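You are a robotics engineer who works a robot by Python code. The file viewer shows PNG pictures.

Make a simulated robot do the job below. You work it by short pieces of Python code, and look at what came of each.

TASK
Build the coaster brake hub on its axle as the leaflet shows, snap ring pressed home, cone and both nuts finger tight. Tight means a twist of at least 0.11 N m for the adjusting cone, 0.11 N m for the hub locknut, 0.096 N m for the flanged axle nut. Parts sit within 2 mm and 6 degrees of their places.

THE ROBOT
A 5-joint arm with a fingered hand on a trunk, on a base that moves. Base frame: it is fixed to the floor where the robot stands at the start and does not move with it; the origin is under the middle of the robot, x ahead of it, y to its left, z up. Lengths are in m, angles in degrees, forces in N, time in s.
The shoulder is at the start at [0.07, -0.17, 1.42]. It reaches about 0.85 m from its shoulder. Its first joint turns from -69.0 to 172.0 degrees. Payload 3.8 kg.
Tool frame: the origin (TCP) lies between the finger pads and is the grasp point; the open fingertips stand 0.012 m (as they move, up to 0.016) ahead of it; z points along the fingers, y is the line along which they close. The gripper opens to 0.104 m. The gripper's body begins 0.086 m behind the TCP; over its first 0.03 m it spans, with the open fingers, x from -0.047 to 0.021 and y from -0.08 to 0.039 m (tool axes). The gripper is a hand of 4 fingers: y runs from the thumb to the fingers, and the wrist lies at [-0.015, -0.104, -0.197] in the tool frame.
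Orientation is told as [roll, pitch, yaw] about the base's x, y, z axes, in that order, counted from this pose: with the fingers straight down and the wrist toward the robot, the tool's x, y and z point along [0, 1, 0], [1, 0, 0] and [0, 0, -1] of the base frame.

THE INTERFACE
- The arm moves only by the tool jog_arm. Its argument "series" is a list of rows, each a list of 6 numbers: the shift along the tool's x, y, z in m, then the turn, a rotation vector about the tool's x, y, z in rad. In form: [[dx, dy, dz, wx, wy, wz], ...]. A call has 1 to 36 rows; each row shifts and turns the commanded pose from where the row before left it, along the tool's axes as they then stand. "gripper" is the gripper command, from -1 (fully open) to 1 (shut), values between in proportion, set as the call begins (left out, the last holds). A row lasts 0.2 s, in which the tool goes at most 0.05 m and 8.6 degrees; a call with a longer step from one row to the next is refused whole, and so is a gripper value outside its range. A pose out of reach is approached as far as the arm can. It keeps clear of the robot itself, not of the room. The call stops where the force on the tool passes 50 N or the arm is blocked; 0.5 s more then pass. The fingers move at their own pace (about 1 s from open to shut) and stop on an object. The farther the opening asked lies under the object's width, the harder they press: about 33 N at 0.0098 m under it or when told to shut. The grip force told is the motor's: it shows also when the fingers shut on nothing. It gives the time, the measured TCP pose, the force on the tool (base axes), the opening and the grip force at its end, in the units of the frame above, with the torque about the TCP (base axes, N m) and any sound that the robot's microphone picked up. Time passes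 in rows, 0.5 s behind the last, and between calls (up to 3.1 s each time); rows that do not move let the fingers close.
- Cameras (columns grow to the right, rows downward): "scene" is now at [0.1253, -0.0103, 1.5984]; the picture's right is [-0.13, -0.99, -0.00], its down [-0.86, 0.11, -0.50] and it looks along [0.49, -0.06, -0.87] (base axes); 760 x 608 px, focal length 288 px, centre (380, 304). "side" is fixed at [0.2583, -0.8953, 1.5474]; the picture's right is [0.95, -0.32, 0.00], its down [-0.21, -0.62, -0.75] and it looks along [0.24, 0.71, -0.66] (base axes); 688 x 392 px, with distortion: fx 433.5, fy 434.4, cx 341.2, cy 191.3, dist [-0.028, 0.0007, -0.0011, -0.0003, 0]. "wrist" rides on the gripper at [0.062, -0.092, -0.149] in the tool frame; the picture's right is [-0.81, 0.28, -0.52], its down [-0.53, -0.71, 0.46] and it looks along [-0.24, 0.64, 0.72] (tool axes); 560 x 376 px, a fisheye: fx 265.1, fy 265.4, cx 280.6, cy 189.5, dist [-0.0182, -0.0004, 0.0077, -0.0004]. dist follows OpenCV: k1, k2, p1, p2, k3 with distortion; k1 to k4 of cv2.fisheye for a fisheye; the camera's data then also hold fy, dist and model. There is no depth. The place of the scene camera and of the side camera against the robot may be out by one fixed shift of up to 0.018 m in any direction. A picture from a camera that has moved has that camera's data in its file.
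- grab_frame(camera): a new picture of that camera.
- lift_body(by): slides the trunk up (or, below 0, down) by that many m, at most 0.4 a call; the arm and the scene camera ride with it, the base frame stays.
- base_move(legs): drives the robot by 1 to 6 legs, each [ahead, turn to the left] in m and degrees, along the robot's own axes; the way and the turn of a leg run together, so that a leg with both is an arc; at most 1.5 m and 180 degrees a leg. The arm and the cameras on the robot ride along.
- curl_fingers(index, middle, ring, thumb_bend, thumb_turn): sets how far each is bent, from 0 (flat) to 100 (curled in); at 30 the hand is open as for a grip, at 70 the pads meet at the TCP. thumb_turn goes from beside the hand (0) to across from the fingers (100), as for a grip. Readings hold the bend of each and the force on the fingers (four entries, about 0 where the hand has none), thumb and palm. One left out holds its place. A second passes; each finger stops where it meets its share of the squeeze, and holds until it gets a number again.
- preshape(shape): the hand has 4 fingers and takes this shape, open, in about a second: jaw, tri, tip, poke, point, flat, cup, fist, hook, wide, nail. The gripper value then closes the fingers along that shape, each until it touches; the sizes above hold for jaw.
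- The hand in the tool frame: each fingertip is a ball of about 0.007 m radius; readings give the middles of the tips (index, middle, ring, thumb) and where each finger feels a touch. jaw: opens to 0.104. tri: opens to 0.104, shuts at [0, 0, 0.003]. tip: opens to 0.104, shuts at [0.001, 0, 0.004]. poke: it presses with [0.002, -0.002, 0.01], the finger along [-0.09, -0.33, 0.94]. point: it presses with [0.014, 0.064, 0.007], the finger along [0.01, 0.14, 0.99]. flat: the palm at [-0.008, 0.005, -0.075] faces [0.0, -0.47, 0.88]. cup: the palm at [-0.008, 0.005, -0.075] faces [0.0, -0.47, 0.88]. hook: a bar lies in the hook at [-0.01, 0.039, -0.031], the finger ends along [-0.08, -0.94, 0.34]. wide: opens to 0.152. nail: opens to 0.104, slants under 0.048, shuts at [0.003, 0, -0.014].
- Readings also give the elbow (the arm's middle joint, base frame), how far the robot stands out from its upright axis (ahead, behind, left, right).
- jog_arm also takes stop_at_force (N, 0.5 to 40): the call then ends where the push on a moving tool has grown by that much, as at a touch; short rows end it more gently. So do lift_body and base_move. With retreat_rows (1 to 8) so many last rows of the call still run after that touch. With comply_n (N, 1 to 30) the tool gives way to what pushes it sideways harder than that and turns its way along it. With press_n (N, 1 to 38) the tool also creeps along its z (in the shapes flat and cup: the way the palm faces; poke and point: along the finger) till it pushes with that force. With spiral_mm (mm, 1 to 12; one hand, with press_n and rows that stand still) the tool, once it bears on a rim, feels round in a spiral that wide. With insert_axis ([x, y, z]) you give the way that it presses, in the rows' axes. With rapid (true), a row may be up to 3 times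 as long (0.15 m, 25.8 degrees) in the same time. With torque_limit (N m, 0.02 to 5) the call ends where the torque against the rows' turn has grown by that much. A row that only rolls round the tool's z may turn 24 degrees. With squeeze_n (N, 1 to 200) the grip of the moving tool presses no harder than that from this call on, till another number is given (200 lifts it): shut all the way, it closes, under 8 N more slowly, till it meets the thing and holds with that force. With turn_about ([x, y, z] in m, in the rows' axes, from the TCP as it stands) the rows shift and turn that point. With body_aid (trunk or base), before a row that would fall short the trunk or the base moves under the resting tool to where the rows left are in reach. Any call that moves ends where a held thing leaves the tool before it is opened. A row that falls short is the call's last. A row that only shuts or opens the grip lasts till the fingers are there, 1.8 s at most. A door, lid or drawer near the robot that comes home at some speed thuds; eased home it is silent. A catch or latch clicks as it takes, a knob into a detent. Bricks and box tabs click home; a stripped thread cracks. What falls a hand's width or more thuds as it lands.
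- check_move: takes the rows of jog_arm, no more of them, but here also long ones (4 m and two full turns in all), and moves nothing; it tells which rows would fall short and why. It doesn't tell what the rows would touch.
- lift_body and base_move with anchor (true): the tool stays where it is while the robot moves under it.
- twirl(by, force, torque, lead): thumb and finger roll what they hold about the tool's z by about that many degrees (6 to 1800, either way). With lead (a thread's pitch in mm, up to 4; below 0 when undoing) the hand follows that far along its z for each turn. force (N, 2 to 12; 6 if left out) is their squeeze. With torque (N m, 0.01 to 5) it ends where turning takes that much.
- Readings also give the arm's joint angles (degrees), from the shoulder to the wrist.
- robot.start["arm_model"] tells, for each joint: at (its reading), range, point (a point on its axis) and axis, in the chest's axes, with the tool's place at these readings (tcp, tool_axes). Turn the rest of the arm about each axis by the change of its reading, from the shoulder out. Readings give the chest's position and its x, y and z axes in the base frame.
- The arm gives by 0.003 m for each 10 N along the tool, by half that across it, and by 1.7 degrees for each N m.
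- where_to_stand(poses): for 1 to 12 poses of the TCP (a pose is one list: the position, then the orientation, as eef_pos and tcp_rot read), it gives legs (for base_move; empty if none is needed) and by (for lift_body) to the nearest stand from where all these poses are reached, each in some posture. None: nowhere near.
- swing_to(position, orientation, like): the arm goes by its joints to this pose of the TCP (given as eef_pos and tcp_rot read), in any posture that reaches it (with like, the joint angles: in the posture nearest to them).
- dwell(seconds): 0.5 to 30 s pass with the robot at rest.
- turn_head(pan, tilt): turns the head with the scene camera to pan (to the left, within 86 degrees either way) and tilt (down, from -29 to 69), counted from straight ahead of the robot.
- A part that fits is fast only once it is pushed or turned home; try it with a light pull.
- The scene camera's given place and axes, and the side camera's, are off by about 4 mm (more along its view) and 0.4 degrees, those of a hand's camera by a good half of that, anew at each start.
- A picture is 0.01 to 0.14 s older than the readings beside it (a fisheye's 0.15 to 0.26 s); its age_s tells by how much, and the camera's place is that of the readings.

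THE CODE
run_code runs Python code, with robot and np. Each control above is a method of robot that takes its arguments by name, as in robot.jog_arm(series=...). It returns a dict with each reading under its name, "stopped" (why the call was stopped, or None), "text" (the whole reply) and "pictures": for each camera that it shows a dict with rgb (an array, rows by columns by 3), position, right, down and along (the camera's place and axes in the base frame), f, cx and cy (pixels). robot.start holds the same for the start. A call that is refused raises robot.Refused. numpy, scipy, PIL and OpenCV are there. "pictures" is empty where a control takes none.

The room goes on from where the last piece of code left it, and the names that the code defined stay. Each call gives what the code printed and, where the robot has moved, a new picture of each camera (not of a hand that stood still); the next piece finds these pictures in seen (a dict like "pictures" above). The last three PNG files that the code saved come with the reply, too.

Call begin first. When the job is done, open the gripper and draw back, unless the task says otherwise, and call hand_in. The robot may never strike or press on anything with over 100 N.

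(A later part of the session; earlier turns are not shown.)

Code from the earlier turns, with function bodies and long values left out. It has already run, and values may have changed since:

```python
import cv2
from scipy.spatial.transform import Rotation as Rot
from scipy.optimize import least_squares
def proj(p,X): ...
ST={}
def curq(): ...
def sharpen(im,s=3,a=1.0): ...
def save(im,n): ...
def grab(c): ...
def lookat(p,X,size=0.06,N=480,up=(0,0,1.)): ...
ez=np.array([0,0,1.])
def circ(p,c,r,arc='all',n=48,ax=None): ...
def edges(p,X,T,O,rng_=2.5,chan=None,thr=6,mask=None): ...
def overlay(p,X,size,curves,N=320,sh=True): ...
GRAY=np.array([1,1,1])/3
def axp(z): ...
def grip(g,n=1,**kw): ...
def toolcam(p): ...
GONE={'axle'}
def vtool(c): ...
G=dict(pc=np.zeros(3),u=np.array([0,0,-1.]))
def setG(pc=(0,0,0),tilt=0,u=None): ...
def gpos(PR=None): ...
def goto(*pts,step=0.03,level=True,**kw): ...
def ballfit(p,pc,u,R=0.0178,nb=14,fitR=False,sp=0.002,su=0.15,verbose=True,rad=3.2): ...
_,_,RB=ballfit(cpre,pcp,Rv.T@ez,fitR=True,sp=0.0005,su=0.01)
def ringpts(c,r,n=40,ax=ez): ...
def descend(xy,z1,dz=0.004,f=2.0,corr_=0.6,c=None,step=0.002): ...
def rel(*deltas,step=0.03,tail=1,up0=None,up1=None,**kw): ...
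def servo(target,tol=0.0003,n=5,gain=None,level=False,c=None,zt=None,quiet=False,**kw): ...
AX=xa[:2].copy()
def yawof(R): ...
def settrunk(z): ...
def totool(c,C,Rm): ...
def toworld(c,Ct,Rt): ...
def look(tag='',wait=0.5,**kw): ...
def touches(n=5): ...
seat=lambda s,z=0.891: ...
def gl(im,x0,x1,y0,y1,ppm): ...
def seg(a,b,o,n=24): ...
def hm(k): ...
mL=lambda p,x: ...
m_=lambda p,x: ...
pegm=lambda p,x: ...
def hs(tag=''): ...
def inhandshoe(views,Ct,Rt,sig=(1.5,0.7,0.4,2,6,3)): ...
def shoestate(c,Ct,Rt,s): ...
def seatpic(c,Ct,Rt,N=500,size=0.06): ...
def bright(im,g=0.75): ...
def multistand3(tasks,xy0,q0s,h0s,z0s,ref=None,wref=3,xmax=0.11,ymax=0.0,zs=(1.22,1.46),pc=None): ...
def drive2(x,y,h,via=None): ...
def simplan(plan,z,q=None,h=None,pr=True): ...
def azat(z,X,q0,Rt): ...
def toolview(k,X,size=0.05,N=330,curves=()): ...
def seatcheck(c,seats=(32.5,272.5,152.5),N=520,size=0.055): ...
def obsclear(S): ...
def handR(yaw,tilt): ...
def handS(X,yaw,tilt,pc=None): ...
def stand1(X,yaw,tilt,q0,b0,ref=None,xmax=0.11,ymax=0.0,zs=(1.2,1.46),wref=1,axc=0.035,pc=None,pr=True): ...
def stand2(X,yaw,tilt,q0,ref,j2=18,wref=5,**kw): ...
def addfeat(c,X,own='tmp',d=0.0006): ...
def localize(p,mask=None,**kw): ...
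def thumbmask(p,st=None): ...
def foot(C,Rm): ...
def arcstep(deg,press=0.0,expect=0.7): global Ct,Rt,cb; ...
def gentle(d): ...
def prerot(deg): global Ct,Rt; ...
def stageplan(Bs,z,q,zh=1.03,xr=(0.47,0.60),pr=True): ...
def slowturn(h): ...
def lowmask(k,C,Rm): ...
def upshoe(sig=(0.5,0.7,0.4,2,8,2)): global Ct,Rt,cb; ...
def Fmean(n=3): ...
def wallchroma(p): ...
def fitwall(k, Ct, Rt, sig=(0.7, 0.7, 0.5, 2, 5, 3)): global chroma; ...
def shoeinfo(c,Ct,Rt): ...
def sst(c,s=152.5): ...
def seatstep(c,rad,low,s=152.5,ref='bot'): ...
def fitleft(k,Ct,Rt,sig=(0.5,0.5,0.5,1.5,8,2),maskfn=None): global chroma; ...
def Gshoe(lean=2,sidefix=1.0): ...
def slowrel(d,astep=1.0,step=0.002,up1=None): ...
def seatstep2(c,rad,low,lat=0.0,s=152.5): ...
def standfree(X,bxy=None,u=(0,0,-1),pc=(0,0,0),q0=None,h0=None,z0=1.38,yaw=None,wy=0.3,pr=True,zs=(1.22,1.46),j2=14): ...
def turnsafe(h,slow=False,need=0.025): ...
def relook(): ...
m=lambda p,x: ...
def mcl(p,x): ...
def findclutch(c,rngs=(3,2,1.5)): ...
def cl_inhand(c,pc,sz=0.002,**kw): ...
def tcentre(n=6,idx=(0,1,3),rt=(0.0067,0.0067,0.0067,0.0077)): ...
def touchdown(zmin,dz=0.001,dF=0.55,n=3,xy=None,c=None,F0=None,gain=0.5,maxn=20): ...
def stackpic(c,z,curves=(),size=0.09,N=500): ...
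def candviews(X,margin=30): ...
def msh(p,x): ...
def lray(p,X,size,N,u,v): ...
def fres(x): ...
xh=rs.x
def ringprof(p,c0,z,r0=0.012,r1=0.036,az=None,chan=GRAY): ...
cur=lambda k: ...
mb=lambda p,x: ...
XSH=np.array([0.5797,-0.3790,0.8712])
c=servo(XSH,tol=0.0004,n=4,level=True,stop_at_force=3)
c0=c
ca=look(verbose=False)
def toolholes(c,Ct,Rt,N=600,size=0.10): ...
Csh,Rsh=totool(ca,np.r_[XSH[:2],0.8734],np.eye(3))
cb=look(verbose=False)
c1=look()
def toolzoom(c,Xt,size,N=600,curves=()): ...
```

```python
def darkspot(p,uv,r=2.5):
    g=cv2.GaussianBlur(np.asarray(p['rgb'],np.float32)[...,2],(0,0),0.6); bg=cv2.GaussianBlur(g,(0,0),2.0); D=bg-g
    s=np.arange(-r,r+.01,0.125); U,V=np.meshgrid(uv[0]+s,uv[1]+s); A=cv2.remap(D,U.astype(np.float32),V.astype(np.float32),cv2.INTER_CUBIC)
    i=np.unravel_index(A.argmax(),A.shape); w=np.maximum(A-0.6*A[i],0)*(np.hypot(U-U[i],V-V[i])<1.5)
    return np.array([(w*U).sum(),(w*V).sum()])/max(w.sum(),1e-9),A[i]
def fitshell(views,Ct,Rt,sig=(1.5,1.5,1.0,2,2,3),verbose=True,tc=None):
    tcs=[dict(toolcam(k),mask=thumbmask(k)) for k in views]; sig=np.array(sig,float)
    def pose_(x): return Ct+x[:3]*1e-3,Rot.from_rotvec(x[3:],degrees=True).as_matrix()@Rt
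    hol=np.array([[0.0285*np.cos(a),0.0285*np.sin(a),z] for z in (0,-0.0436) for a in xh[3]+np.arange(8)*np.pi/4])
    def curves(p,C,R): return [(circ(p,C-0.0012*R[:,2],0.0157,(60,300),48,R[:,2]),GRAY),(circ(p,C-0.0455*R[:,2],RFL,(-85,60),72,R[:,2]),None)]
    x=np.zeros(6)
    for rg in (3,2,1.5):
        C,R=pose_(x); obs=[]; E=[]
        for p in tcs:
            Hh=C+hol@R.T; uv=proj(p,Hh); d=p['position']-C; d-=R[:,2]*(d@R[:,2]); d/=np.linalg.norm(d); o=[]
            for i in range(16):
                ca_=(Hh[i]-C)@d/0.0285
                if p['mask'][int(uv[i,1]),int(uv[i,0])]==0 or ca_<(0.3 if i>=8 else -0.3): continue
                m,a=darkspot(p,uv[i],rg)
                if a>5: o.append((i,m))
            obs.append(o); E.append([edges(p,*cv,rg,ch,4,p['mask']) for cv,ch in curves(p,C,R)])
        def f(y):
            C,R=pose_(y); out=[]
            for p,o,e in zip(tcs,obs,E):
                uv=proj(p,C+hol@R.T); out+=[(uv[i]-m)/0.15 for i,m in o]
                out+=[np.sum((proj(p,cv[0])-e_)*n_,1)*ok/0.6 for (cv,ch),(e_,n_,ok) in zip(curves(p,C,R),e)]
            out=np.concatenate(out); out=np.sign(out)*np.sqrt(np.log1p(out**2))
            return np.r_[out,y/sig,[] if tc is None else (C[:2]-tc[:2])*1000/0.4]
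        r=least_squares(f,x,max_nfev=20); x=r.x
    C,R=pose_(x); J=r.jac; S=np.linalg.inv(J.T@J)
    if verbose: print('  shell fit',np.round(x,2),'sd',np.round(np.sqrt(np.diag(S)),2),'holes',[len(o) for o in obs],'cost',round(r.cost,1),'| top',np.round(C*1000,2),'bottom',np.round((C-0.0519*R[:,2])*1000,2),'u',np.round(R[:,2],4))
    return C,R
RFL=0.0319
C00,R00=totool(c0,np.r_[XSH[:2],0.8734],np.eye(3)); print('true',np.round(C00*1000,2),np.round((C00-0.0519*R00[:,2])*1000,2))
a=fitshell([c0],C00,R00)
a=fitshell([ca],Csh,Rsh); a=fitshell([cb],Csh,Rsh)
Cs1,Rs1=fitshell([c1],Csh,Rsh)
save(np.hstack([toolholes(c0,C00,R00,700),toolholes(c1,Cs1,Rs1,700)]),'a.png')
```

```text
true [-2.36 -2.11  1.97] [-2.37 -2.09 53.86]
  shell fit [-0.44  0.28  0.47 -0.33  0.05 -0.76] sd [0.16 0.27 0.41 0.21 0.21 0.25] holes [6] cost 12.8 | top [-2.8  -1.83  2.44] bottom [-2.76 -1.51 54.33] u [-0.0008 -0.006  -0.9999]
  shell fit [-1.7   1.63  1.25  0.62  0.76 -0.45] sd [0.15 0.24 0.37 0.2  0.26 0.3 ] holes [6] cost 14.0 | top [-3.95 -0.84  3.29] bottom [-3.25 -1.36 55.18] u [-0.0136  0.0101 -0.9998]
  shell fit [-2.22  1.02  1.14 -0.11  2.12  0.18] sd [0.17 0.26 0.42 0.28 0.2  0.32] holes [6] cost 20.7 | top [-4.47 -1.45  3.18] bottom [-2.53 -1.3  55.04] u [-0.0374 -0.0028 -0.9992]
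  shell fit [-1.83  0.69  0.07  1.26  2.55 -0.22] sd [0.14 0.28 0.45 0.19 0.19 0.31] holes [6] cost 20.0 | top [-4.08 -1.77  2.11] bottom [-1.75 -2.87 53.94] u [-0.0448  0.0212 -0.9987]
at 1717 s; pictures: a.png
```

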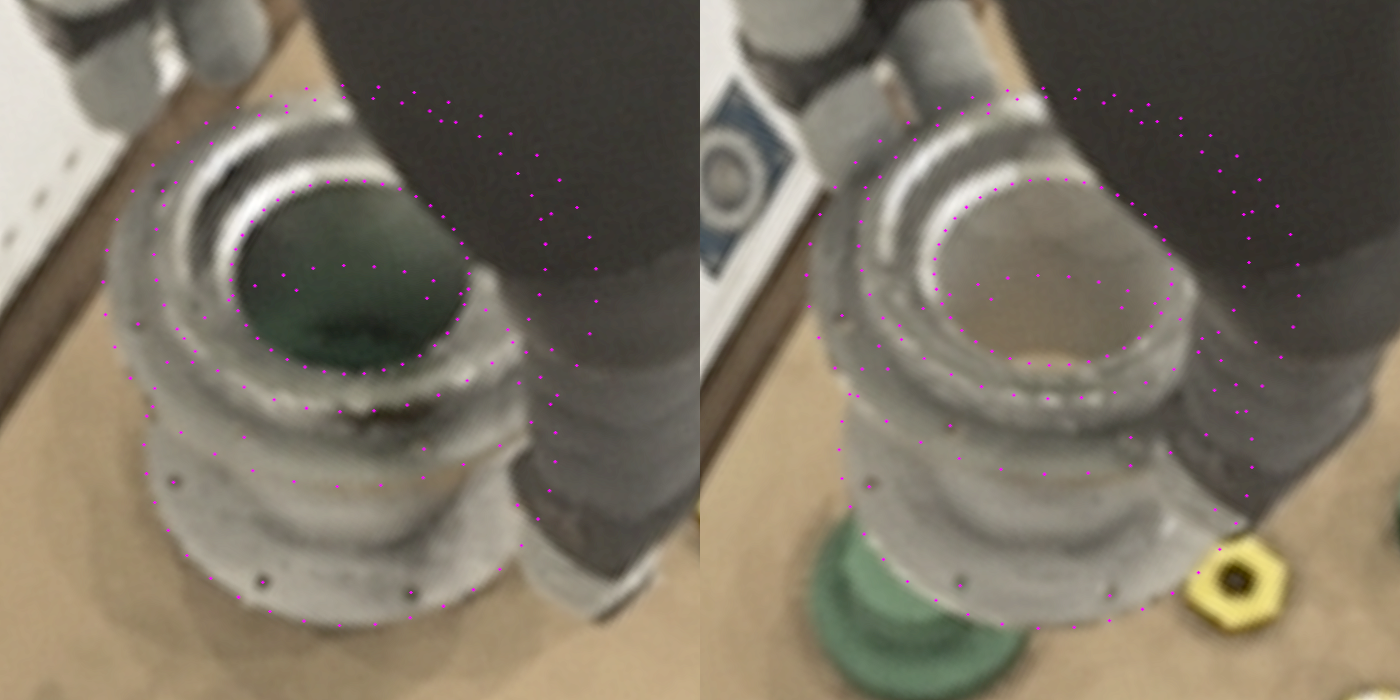

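```python
def Gshell(C,R):
    top=C-np.array([-0.00044,0.00028,0.00047])*0.8; bot=C-0.0519*R[:,2]-np.array([-0.00039,0.00058,0.00047])*0.8
    setG(bot,u=top-bot); print('   G',np.round(G['pc']*1000,2),np.round(G['u'],4))
Gshell(Cs1,Rs1)
settrunk(1.47)
goto((0.50,-0.33,1.01)); hs()
turnsafe(17.5,slow=True); hs()
c=relook(); print(gpos(vtool(c)))
Cs1,Rs1=fitshell([c],Cs1,Rs1); Gshell(Cs1,Rs1)
save(toolholes(c,Cs1,Rs1,600),'a.png')
```

```text
G [-1.44 -3.33 53.56] [-0.044   0.0258 -0.9987]
 open 0.047 ff 15.6 30.7 touch [[7.4, 29.6, 4.1], [-0.9, -32.1, 3.3]] q [  7.  14. 113. -84.  19.]
turn clear 0.099
 open 0.047 ff 16.2 30.1 touch [[8.1, 29.9, 4.3], [1.0, -30.4, 2.3]] q [  7.  14. 113. -84.  19.]
 loc n=32+0 med=0.68 w=[ 0.2  0.1  0.9 -0.6 -0.3  1. ] sdTCP=[0.35 0.27 0.22]
(array([ 0.561 , -0.1464,  1.0113]), array([ 0.0006, -0.0058,  1.    ]))
  shell fit [-0.21  0.26  1.07 -1.19  0.19  0.11] sd [0.14 0.26 0.46 0.2  0.15 0.19] holes [5] cost 15.8 | top [-4.29 -1.51  3.17] bottom [-1.79 -1.53 55.01] u [-0.0481  0.0004 -0.9988]
   G [-1.48 -2.   54.63] [-0.0473  0.005  -0.9989]
at 1725 s; pictures: scene, wrist, side, a.png
```

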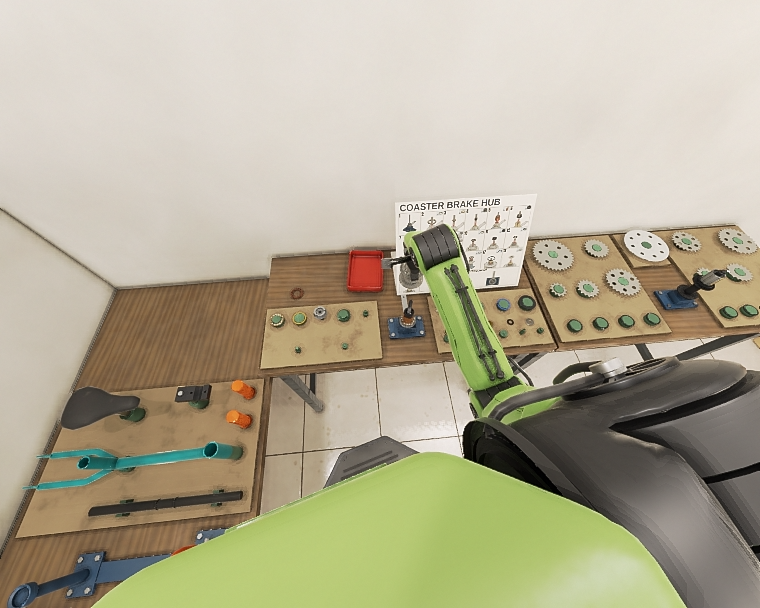

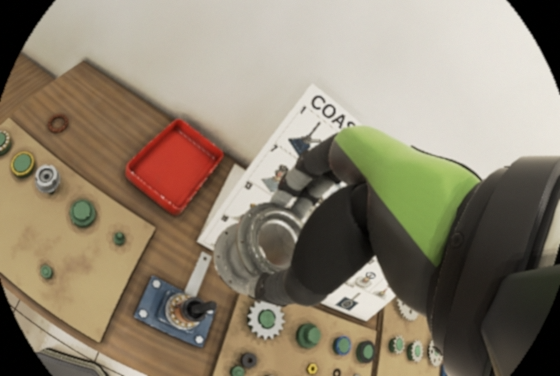

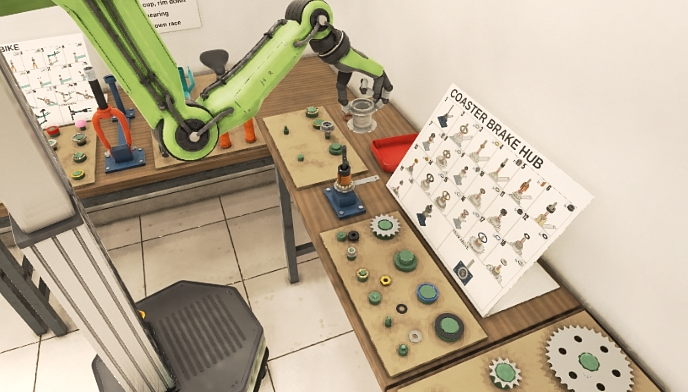

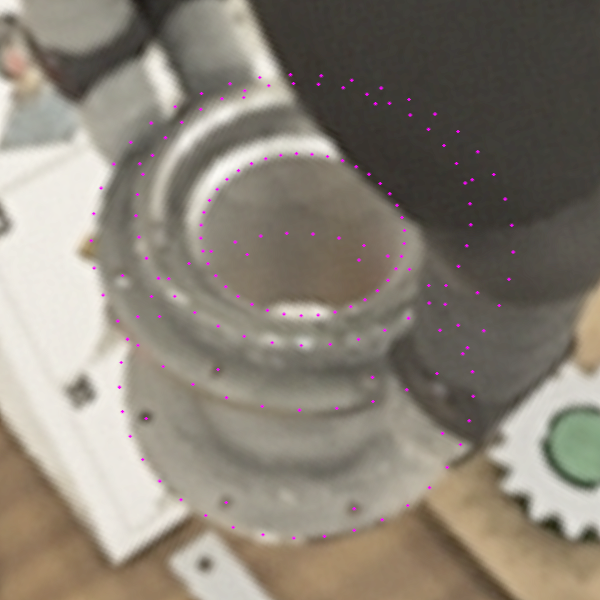

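```python
VH=[c]
c=servo(axp(0.985),tol=0.001,n=2,level=True); VH.append(c); fitshell([c],Cs1,Rs1)
settrunk(1.43); c=look(verbose=False); VH.append(c); fitshell([c],Cs1,Rs1)
c=servo(axp(0.916),tol=0.0004,n=4,level=True,c=c,stop_at_force=3); VH.append(c); fitshell([c],Cs1,Rs1)
Cs1,Rs1=fitshell(VH,Cs1,Rs1); Gshell(Cs1,Rs1)
sd=grab('side')
save(np.hstack([toolholes(c,Cs1,Rs1,600),bright(sharpen(lookat(sd,axp(0.92),0.14,600),2))]),'a.png')
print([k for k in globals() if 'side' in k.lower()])
```

```text
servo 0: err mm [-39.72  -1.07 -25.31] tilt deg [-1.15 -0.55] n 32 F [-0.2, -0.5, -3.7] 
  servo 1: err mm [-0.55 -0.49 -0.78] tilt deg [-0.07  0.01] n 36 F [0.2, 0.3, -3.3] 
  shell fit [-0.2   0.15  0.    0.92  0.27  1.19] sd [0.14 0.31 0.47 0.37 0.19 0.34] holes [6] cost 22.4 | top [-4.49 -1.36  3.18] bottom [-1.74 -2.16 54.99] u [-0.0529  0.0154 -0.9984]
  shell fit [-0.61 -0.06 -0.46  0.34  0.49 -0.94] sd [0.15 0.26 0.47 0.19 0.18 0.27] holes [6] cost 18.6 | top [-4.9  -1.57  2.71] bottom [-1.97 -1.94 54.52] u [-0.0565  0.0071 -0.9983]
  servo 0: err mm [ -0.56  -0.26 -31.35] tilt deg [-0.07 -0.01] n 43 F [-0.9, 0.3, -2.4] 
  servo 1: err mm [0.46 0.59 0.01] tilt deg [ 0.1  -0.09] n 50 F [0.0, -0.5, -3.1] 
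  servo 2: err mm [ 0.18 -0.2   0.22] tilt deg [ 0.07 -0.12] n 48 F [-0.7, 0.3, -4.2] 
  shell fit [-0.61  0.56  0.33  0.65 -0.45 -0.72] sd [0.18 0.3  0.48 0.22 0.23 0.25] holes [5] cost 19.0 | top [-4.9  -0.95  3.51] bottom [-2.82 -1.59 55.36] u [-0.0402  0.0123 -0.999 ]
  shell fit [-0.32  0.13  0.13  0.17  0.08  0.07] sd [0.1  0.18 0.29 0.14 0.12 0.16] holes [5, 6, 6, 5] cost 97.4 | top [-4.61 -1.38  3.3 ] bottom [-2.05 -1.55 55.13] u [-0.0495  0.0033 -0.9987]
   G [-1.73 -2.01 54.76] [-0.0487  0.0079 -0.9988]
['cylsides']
at 1732 s; pictures: scene, wrist, side, a.png
```

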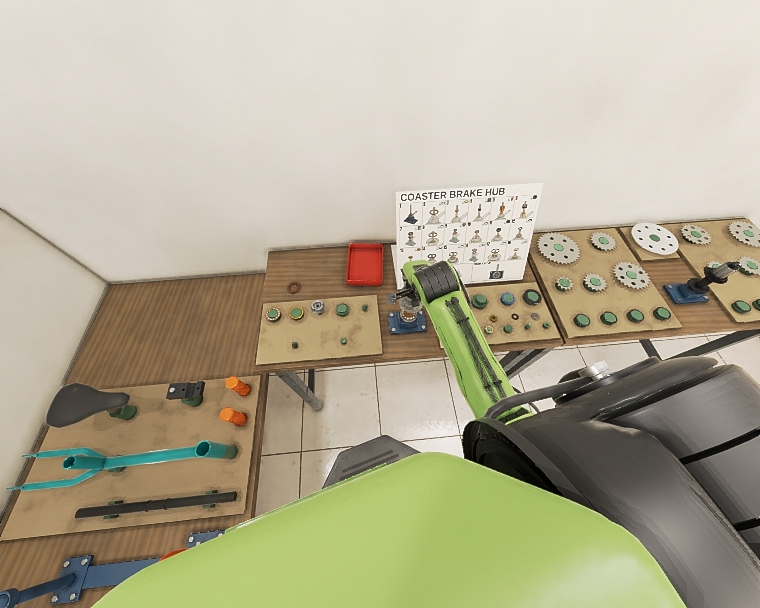

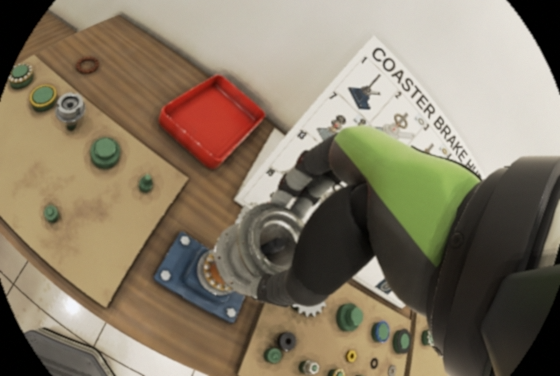

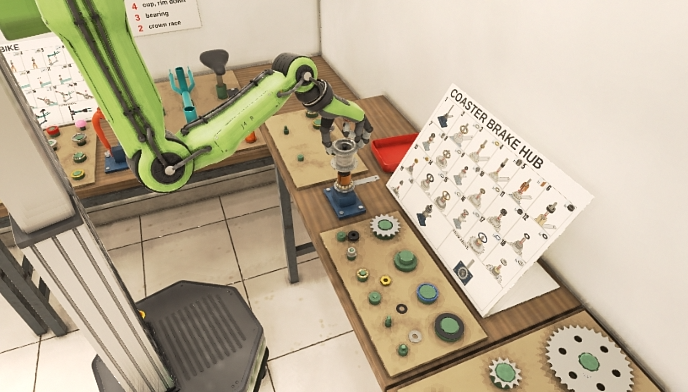

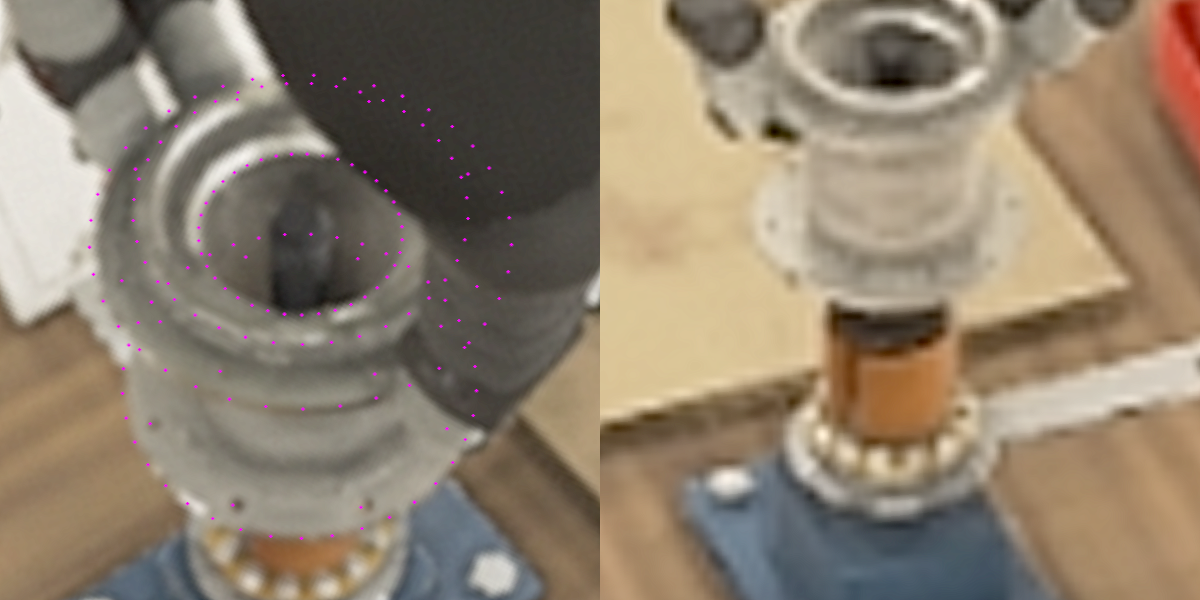

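```python
F0=Fmean(5); print(F0)
c=servo(axp(0.914),tol=0.0003,n=3,level=True)
c=descend(AX,0.892,dz=0.004,f=2.0,c=c)
print(Fmean(3)-F0); fitshell([c],Cs1,Rs1)
c=servo(axp(0.890),tol=0.00025,n=4,level=True,c=c,zt=0.001,stop_at_force=2)
sd=grab('side')
save(np.hstack([toolholes(c,Cs1,Rs1,600),bright(sharpen(lookat(sd,axp(0.90),0.14,600),2))]),'a.png')
```

```text
[ 0.1    0.11  -2.994]
  servo 0: err mm [ 0.23  0.05 -1.68] tilt deg [ 0.25 -0.18] n 49 F [0.4, 1.0, -2.3] 
  servo 1: err mm [-0.15 -0.63 -0.79] tilt deg [ 0.36 -0.2 ] n 47 F [-1.3, -0.3, -4.0] 
  servo 2: err mm [-0.04  0.22 -0.35] tilt deg [-0.05  0.05] n 46 F [-0.2, 0.7, -2.8] 
  z 911.2 xy err [ 0.04 -0.01] F [0.1, 0.5, -2.6] ff [15.4, 15.3, 0.0, 0.0, 30.2, 0.1] open 0.0466
  z 907.6 xy err [ 0.54 -0.11] F [-0.7, 0.0, -3.0] ff [15.3, 15.2, 0.0, 0.0, 30.2, 0.0] open 0.0466
  z 903.2 xy err [-0.55 -0.37] F [0.0, 0.9, -2.7] ff [15.2, 15.3, 0.0, 0.1, 30.2, 0.1] open 0.0466
  z 899.2 xy err [0.08 0.3 ] F [-0.6, 0.8, -3.2] ff [15.3, 15.3, 0.1, 0.0, 30.2, 0.0] open 0.0466
  z 895.0 xy err [0.1  0.11] F [0.6, -0.2, -2.8] ff [15.2, 15.3, 0.0, 0.0, 30.2, 0.0] open 0.0466
  z 892.2 xy err [ 0.12 -0.52] F [0.7, 0.0, -3.0] ff [15.2, 15.4, 0.1, 0.0, 30.2, 0.0] open 0.0466
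[ 0.14   -0.1333 -0.066 ]
  shell fit [-0.08  0.06  0.18 -0.51  0.3   0.51] sd [0.15 0.29 0.51 0.23 0.19 0.26] holes [6] cost 19.6 | top [-4.69 -1.32  3.48] bottom [-1.85 -1.01 55.3 ] u [-0.0548 -0.0061 -0.9984]
  servo 0: err mm [ 0.12 -0.52 -2.16] tilt deg [-0.04  0.12] n 51 F [-0.1, -0.1, -2.0] 
  servo 1: err mm [-0.62  0.12 -0.89] tilt deg [-0.02  0.08] n 49 F [-0.5, 0.1, -2.7] 
  servo 2: err mm [0.22 0.29 0.46] tilt deg [-0.04  0.06] n 50 F [0.9, 0.4, -4.1] 
  servo 3: err mm [0.2  0.17 0.37] tilt deg [-0.03  0.06] n 50 F [-0.3, -0.3, -2.9] 
  servo 4: err mm [0.18 0.2  0.39] tilt deg [-0.03  0.07] n 50 F [-0.2, 0.2, -3.0]
at 1752 s; pictures: scene, wrist, side, a.png
```

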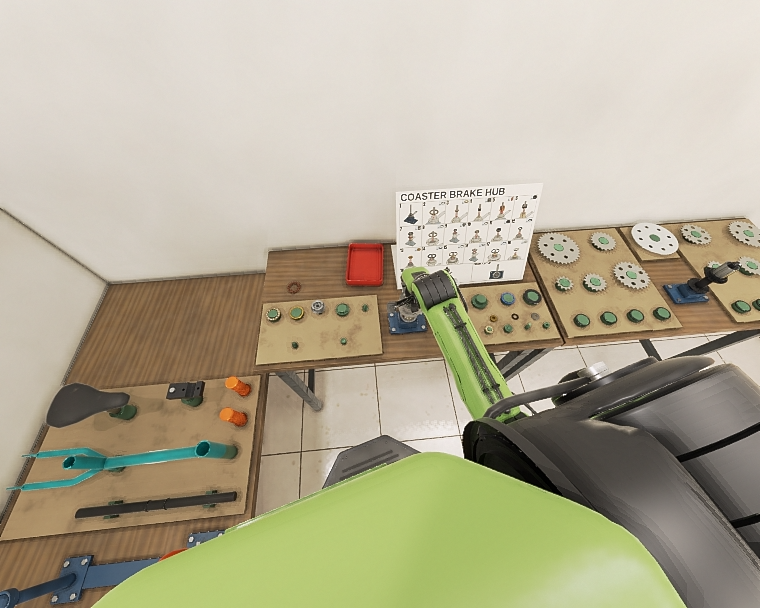

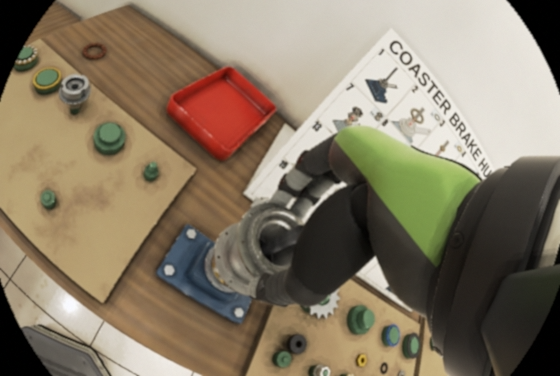

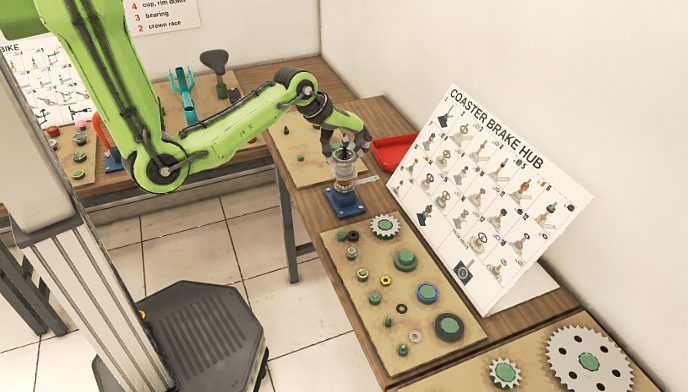

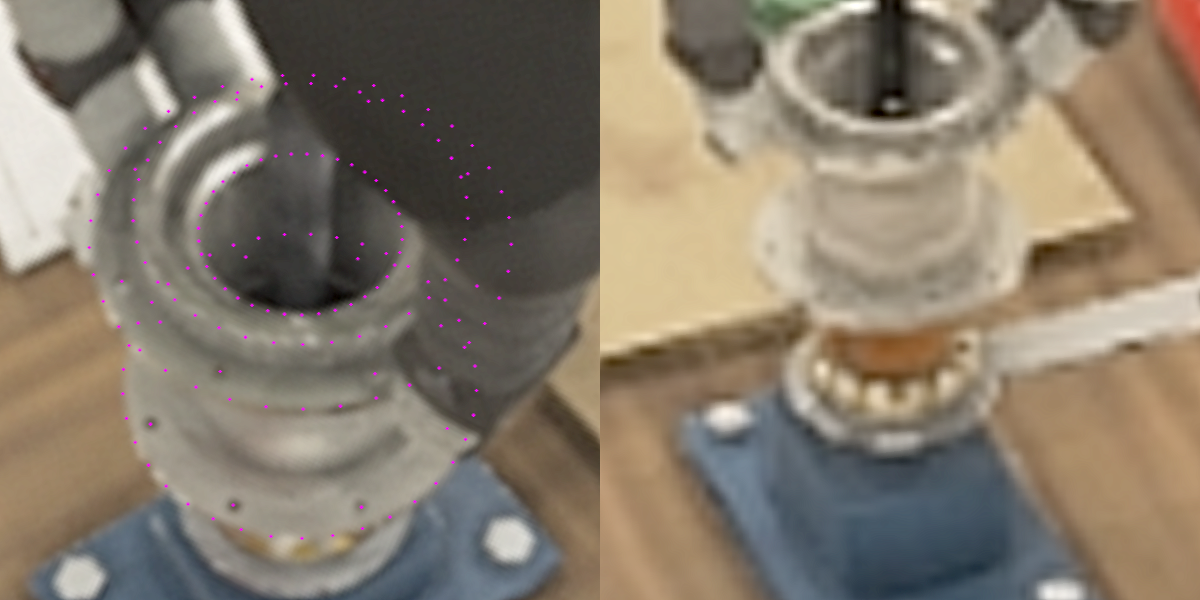

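```python
def feed(zmin,dz=0.0015,dF=1.0,n=2,xy=None,c=None,F0=None,gain=0.45,maxn=30,kF=0.00015,fside=2.5):
    xy=np.array(AX if xy is None else xy,float).copy(); c=c or look(verbose=False); F=np.zeros(3)
    for i in range(maxn):
        p,up=gpos(vtool(c))
        if p[2]<zmin+0.0003: break
        xy+=np.sign(F[:2])*np.maximum(np.abs(F[:2])-0.5,0)*kF
        e=(xy-p[:2])*gain; rel((e[0],e[1],-min(dz,p[2]-zmin)),step=0.0015); F=Fmean(n)-F0; c=look(wait=0,verbose=False); p,up=gpos(vtool(c))
        print(f'  z {p[2]*1000:.2f} off axis',np.round((p[:2]-AX)*1000,2),'dF',np.round(F,2),'ff',ST['finger forces'][0],ST['finger forces'][4],ST['opening'])
        if F[2]>dF or np.hypot(*F[:2])>fside: break
    return c
c=feed(0.879,c=c,F0=F0)
```

```text
z 888.41 off axis [0.05 0.63] dF [ 0.1  -0.03  0.09] ff 15.1 30.2 0.0466
  z 886.90 off axis [-0.27 -0.29] dF [ 0.02 -0.09 -0.12] ff 15.3 30.2 0.0466
  z 885.90 off axis [-0.03 -0.58] dF [-0.52 -0.2  -0.11] ff 15.2 30.2 0.0466
  z 884.63 off axis [0.35 0.16] dF [-0.18 -0.39 -0.11] ff 15.2 30.2 0.0466
  z 882.84 off axis [0.49 0.07] dF [-0.18 -0.2   0.19] ff 15.2 30.2 0.0468
  z 881.61 off axis [-0.17 -0.15] dF [ 0.04 -0.14  0.14] ff 15.2 30.2 0.0468
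  z 880.54 off axis [0.21 0.63] dF [ 0.16 -0.03  0.04] ff 15.2 30.2 0.0468
  z 879.29 off axis [-0.05 -0.09] dF [-0.06 -0.01 -0.03] ff 15.1 30.1 0.0468
at 1766 s; pictures: scene, wrist, side
```

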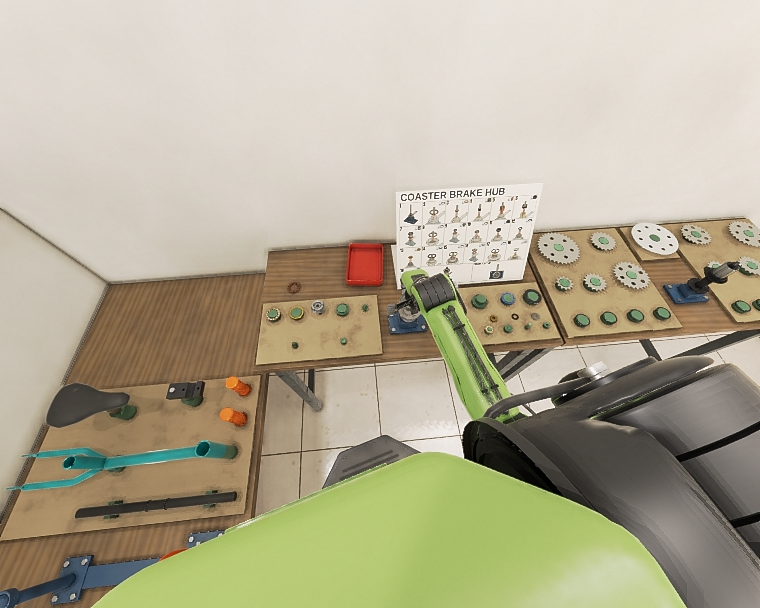

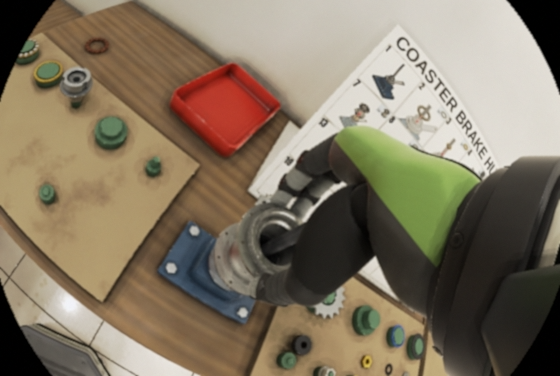

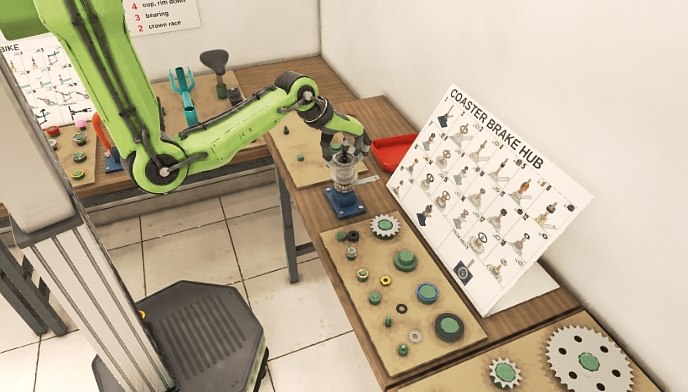

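```python
c=feed(0.866,dz=0.003,c=c,F0=F0)
c=feed(0.854,dz=0.001,dF=2.3,c=c,F0=F0)
fitshell([c],Cs1,Rs1)
sd=grab('side')
save(np.hstack([toolholes(c,Cs1,Rs1,600),bright(sharpen(lookat(sd,axp(0.88),0.14,600),2))]),'a.png')
```

```text
z 876.45 off axis [ 0.52 -0.61] dF [-0.15 -0.03 -0.06] ff 15.2 30.1 0.0467
  z 873.45 off axis [-0.15 -0.45] dF [ 0.02 -0.17 -0.05] ff 15.2 30.2 0.0467
  z 870.24 off axis [-0.77  0.14] dF [-0.04 -0.26 -0.07] ff 15.2 30.0 0.0466
  z 866.00 off axis [-0.26  0.27] dF [-0.01 -0.07  0.17] ff 15.2 30.0 0.0466
  z 864.84 off axis [-0.86 -0.1 ] dF [-0.02 -0.14  0.26] ff 15.1 30.0 0.0466
  z 864.77 off axis [-0.59 -0.41] dF [-0.38 -0.04  0.13] ff 15.2 30.1 0.0466
  z 863.81 off axis [0.66 0.26] dF [-0.09 -0.18 -0.12] ff 15.1 30.3 0.0466
  z 862.35 off axis [1.   0.89] dF [-0.44 -0.12 -0.08] ff 15.0 30.3 0.0466
  z 862.30 off axis [0.34 0.4 ] dF [-0.09 -0.18  0.05] ff 15.0 30.1 0.0466
  z 861.41 off axis [0.54 0.15] dF [-0.35  0.01  0.69] ff 15.0 30.2 0.0466
  z 861.02 off axis [-0.09  0.09] dF [0.27 0.01 2.27] ff 15.3 30.0 0.0466
  z 860.57 off axis [-0.18  0.45] dF [ 0.68 -0.4   5.42] ff 15.3 30.2 0.0466
  shell fit [-0.78  0.07 -0.41  0.18  0.76 -0.53] sd [0.16 0.3  0.54 0.19 0.19 0.25] holes [6] cost 16.2 | top [-5.39 -1.3   2.89] bottom [-2.14 -1.66 54.68] u [-0.0627  0.0069 -0.9979]
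at 1787 s; pictures: scene, wrist, side, a.png
```

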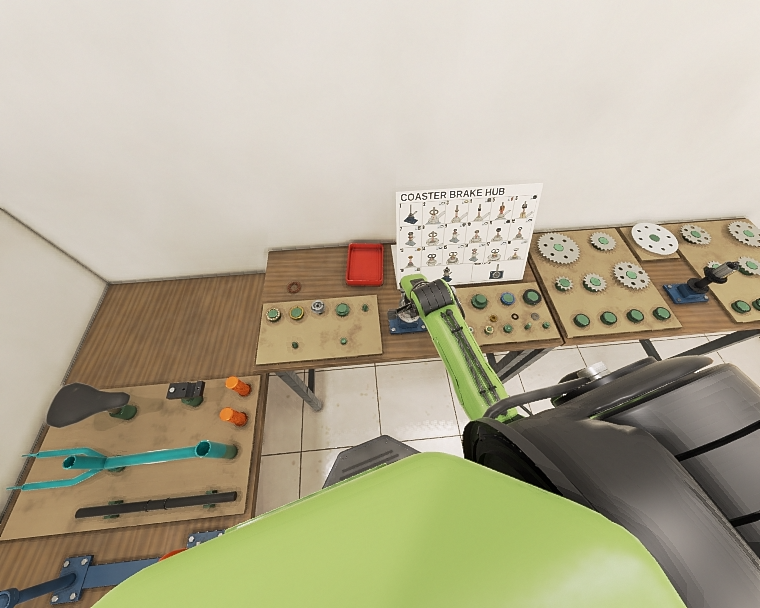

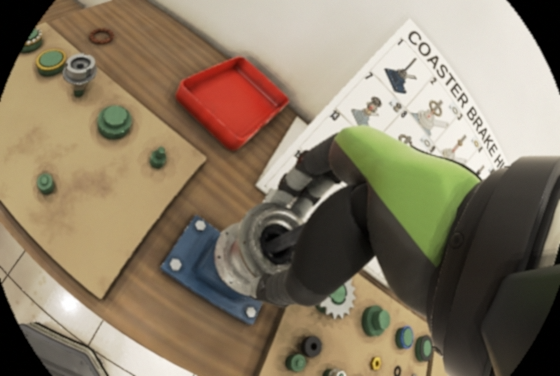

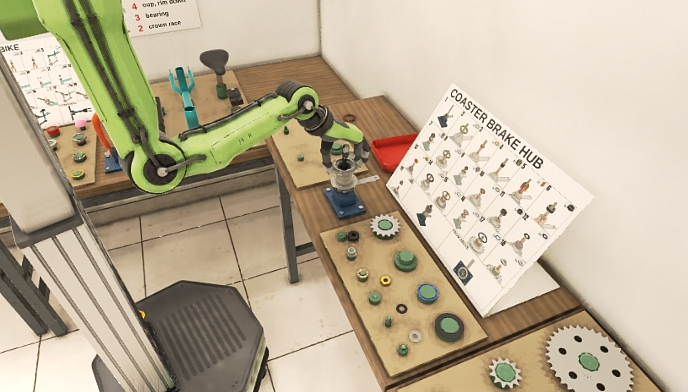

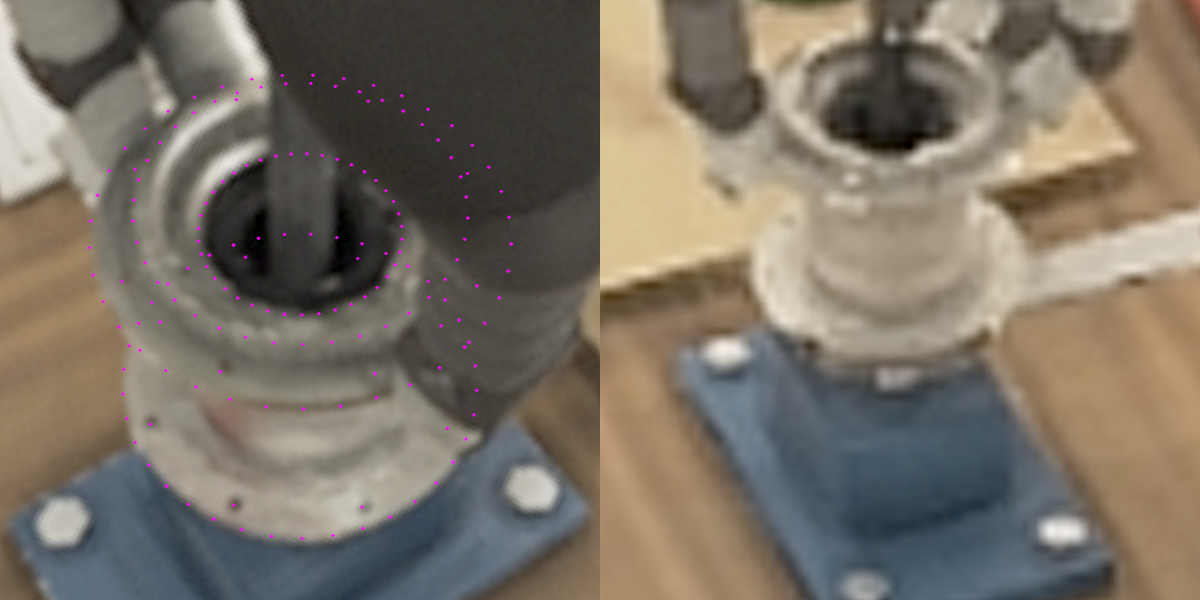

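```python
Cw_,Rw_=toworld(c,Cs1,Rs1)
grip(-0.3,2,squeeze_n=10); grip(-0.55,1); hs()
c2=look(verbose=False)
rel([0,0,0.015],step=0.005); rel([0,0,0.08],step=0.02)
setG((-0.0025,-0.0020,0.0048),0)
goto((0.535,-0.20,1.0)); c3=look()
goto((0.485,-0.21,0.96)); c4=look()
def shellworld(k,C,R):
    a,b=fitshell([k],*totool(k,C,R),sig=(1,1,1,1,1,3),verbose=False); C2,R2=toworld(k,a,b); print('top flange',np.round((C2-axp(0))*1000,2),'tilt deg',np.round(np.degrees(R2[:2,2]),2)); return C2,R2
for k in (c2,c3,c4): Cx,Rx=shellworld(k,Cw_,Rw_)
save(np.hstack([toolholes(k,*totool(k,Cx,Rx),600) for k in (c3,c4)]),'a.png')
```

```text
open 0.0781 ff 0.0 0.0 touch [None, None] q [ -3.  12. 102. -63.  14.]
 loc n=105+0 med=0.39 w=[-0.  -0.4  0.5  0.6  0.4  0.4] sdTCP=[0.16 0.14 0.13]
 loc n=134+12 med=0.36 w=[-0.3 -0.9 -0.8  2.2  0.8  0.8] sdTCP=[0.1  0.11 0.16]
top flange [ -0.16  -0.23 912.86] tilt deg [-0.03 -0.28]
top flange [ -0.06  -0.04 911.85] tilt deg [ 0.41 -0.2 ]
top flange [  0.43  -0.07 912.34] tilt deg [ 0.51 -0.26]
at 1797 s; pictures: scene, wrist, side, a.png
```

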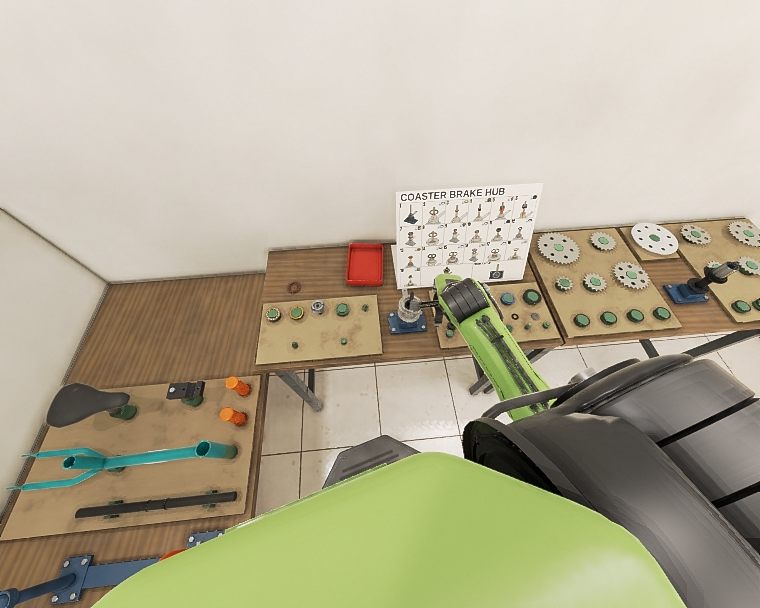

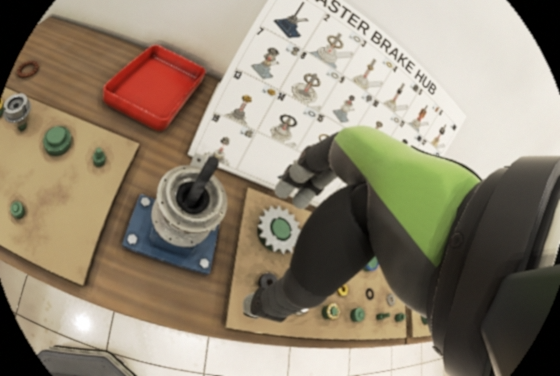

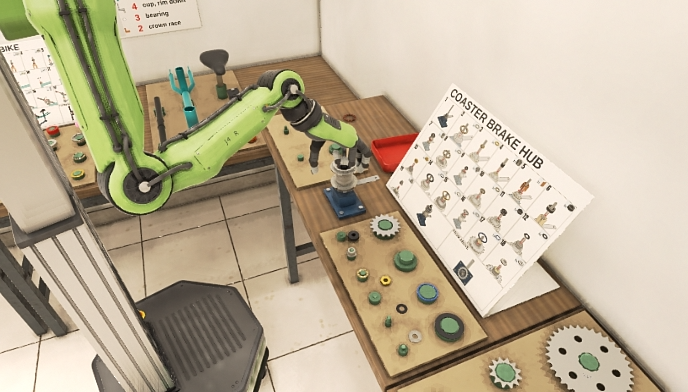

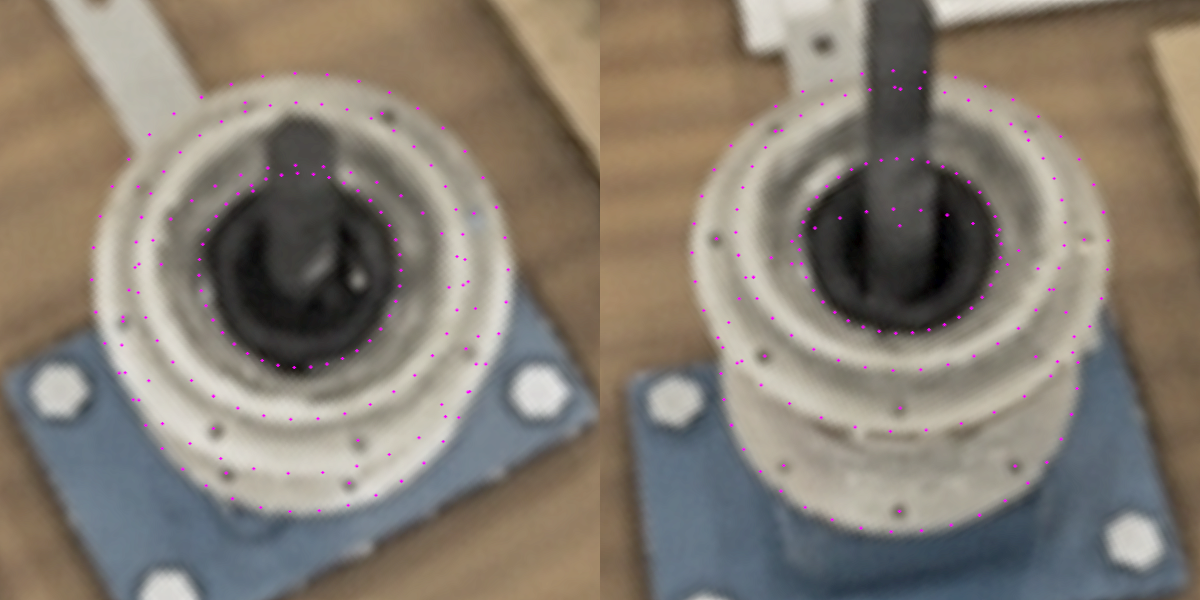

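```python
ZSH=0.9176
goto((0.485,-0.21,1.04)); settrunk(1.45); goto((0.54,-0.15,1.04))
turnsafe(64)
grip(-0.05,1,squeeze_n=10)
XA=np.array([0.5581,0.2584,0.8245])
goto(XA+[0,-0.02,0.16]); settrunk(1.36); goto(XA+[0.005,-0.015,0.05]); c=relook(); print(curq(),yawof(vtool(c)[1]))
save(np.hstack([bright(sharpen(lookat(c,XA,0.07,560),2)),bright(overlay(c,XA,0.07,[ringpts(XA,RB)],560))]),'a.png')
```

```text
turn clear 0.081
 loc n=7+4 med=0.53 w=[ 0.2 -0.2 -0.9 -0.2  0.  -2.3] sdTCP=[0.18 0.21 0.43]
[  7.9  24.4  91.3 -71.4  42.9] 23.79265040187776
at 1809 s; pictures: scene, wrist, side, a.png
```

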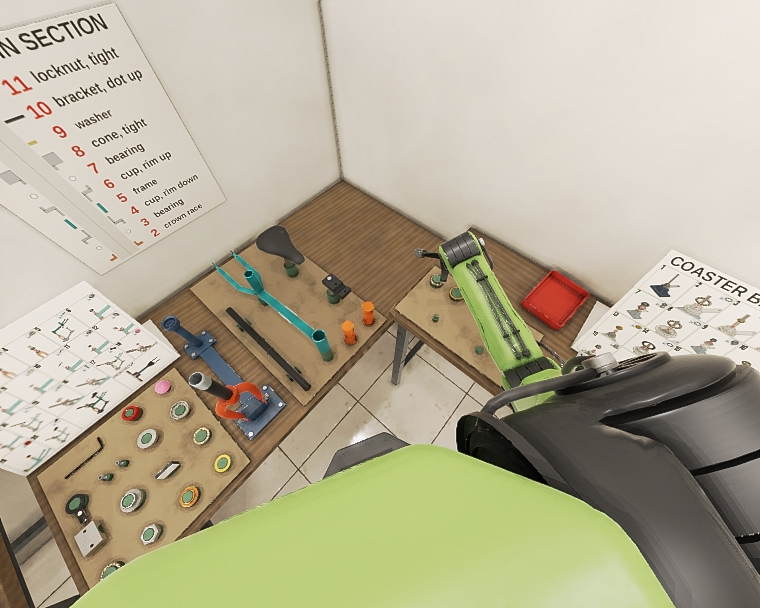

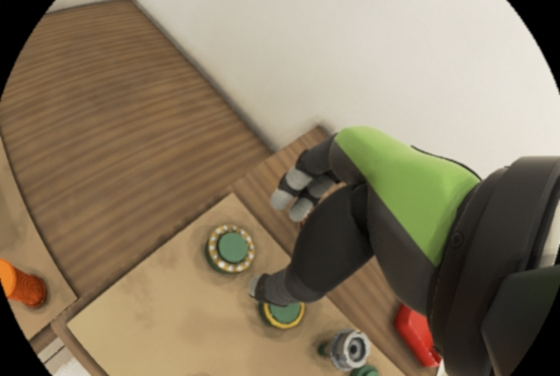

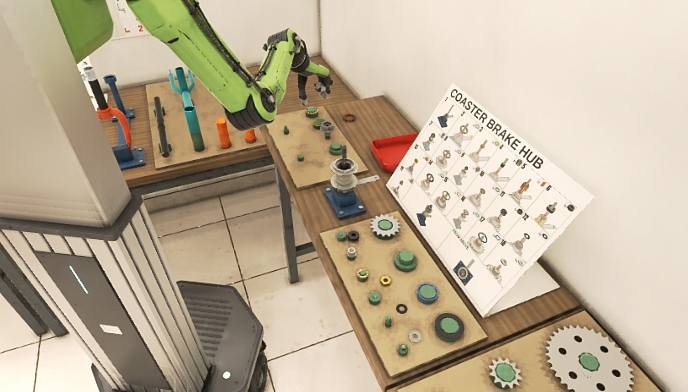

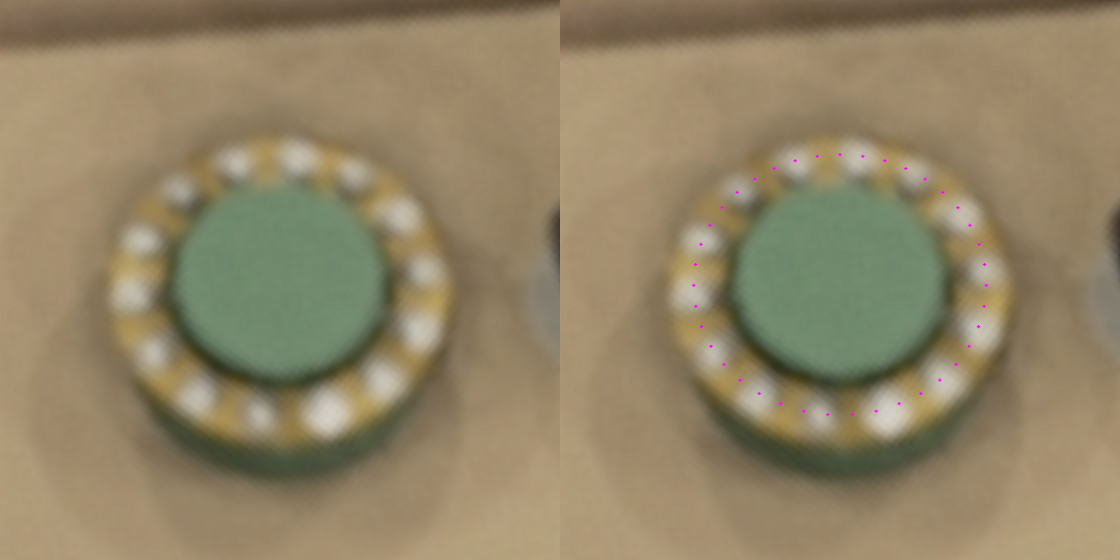

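```python
def findballs(c,X,R=RB,**kw):
    Pv,Rv=vtool(c); pc,u,_=ballfit(c,Rv.T@(X-Pv),Rv.T@ez,R=R,sp=0.002,su=0.01,verbose=False,**kw); Y=Pv+Rv@pc
    d=Y-c['position']; return c['position']+d*(X[2]-c['position'][2])/d[2],Y
XA,Y=findballs(c,XA); print(XA,Y)
setG((-0.0024,-0.0017,0.0056),0)
def tgt(z):
    def f(c):
        global XA
        XA,Y=findballs(c,XA); return np.r_[XA[:2],z]
    return f
c=servo(tgt(0.842),tol=0.0007,n=2,level=True)
c=servo(tgt(0.8245),tol=0.0005,n=3,zt=0.0005,stop_at_force=3)
Pv,Rv=vtool(c); pc,u,_=ballfit(c,Rv.T@(XA-Pv),Rv.T@ez,R=RB); print(c['n'],c['w'])
save(bright(overlay(c,XA,0.09,[ringpts(XA,RB)],560)),'a.png')
```

```text
[0.5576 0.2584 0.8245] [0.5569 0.2585 0.8259]
  servo 0: err mm [ -3.64  15.86 -30.49] tilt deg [0.26 0.11] n 7 F [0.2, 0.4, -0.4] ('target', array([557.7, 258.5, 842. ]))
  servo 1: err mm [ 0.27  0.08 -1.89] tilt deg [0.18 0.02] n 7 F [-0.9, -0.2, 0.2] ('target', array([557.9, 258.3, 842. ]))
  servo 2: err mm [-0.52 -0.53 -0.77] tilt deg [ 0.22 -0.13] n 7 F [-0.6, 0.2, 0.3] ('target', array([558. , 258.3, 842. ]))
  servo 0: err mm [ -0.33  -0.53 -18.42] tilt deg [ 0.22 -0.12] n 7 F [0.4, -0.3, -0.2] ('target', array([558.2, 258.2, 824.5]))
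  servo 1: err mm [-0.14  0.08  0.15] tilt deg [0.29 0.  ] n 5 F [-0.4, -0.6, 0.2] ('target', array([558.3, 258.8, 824.5]))
  balls 11 pc [-2.2  -2.05  4.72] u [ 0.064  0.011 -0.998] tilt 3.7 0.6 R 18.28 res 0.09
5 [-0.0014  0.0006 -0.001   0.0004  0.0017  0.0013]
at 1814 s; pictures: scene, wrist, side, a.png
```

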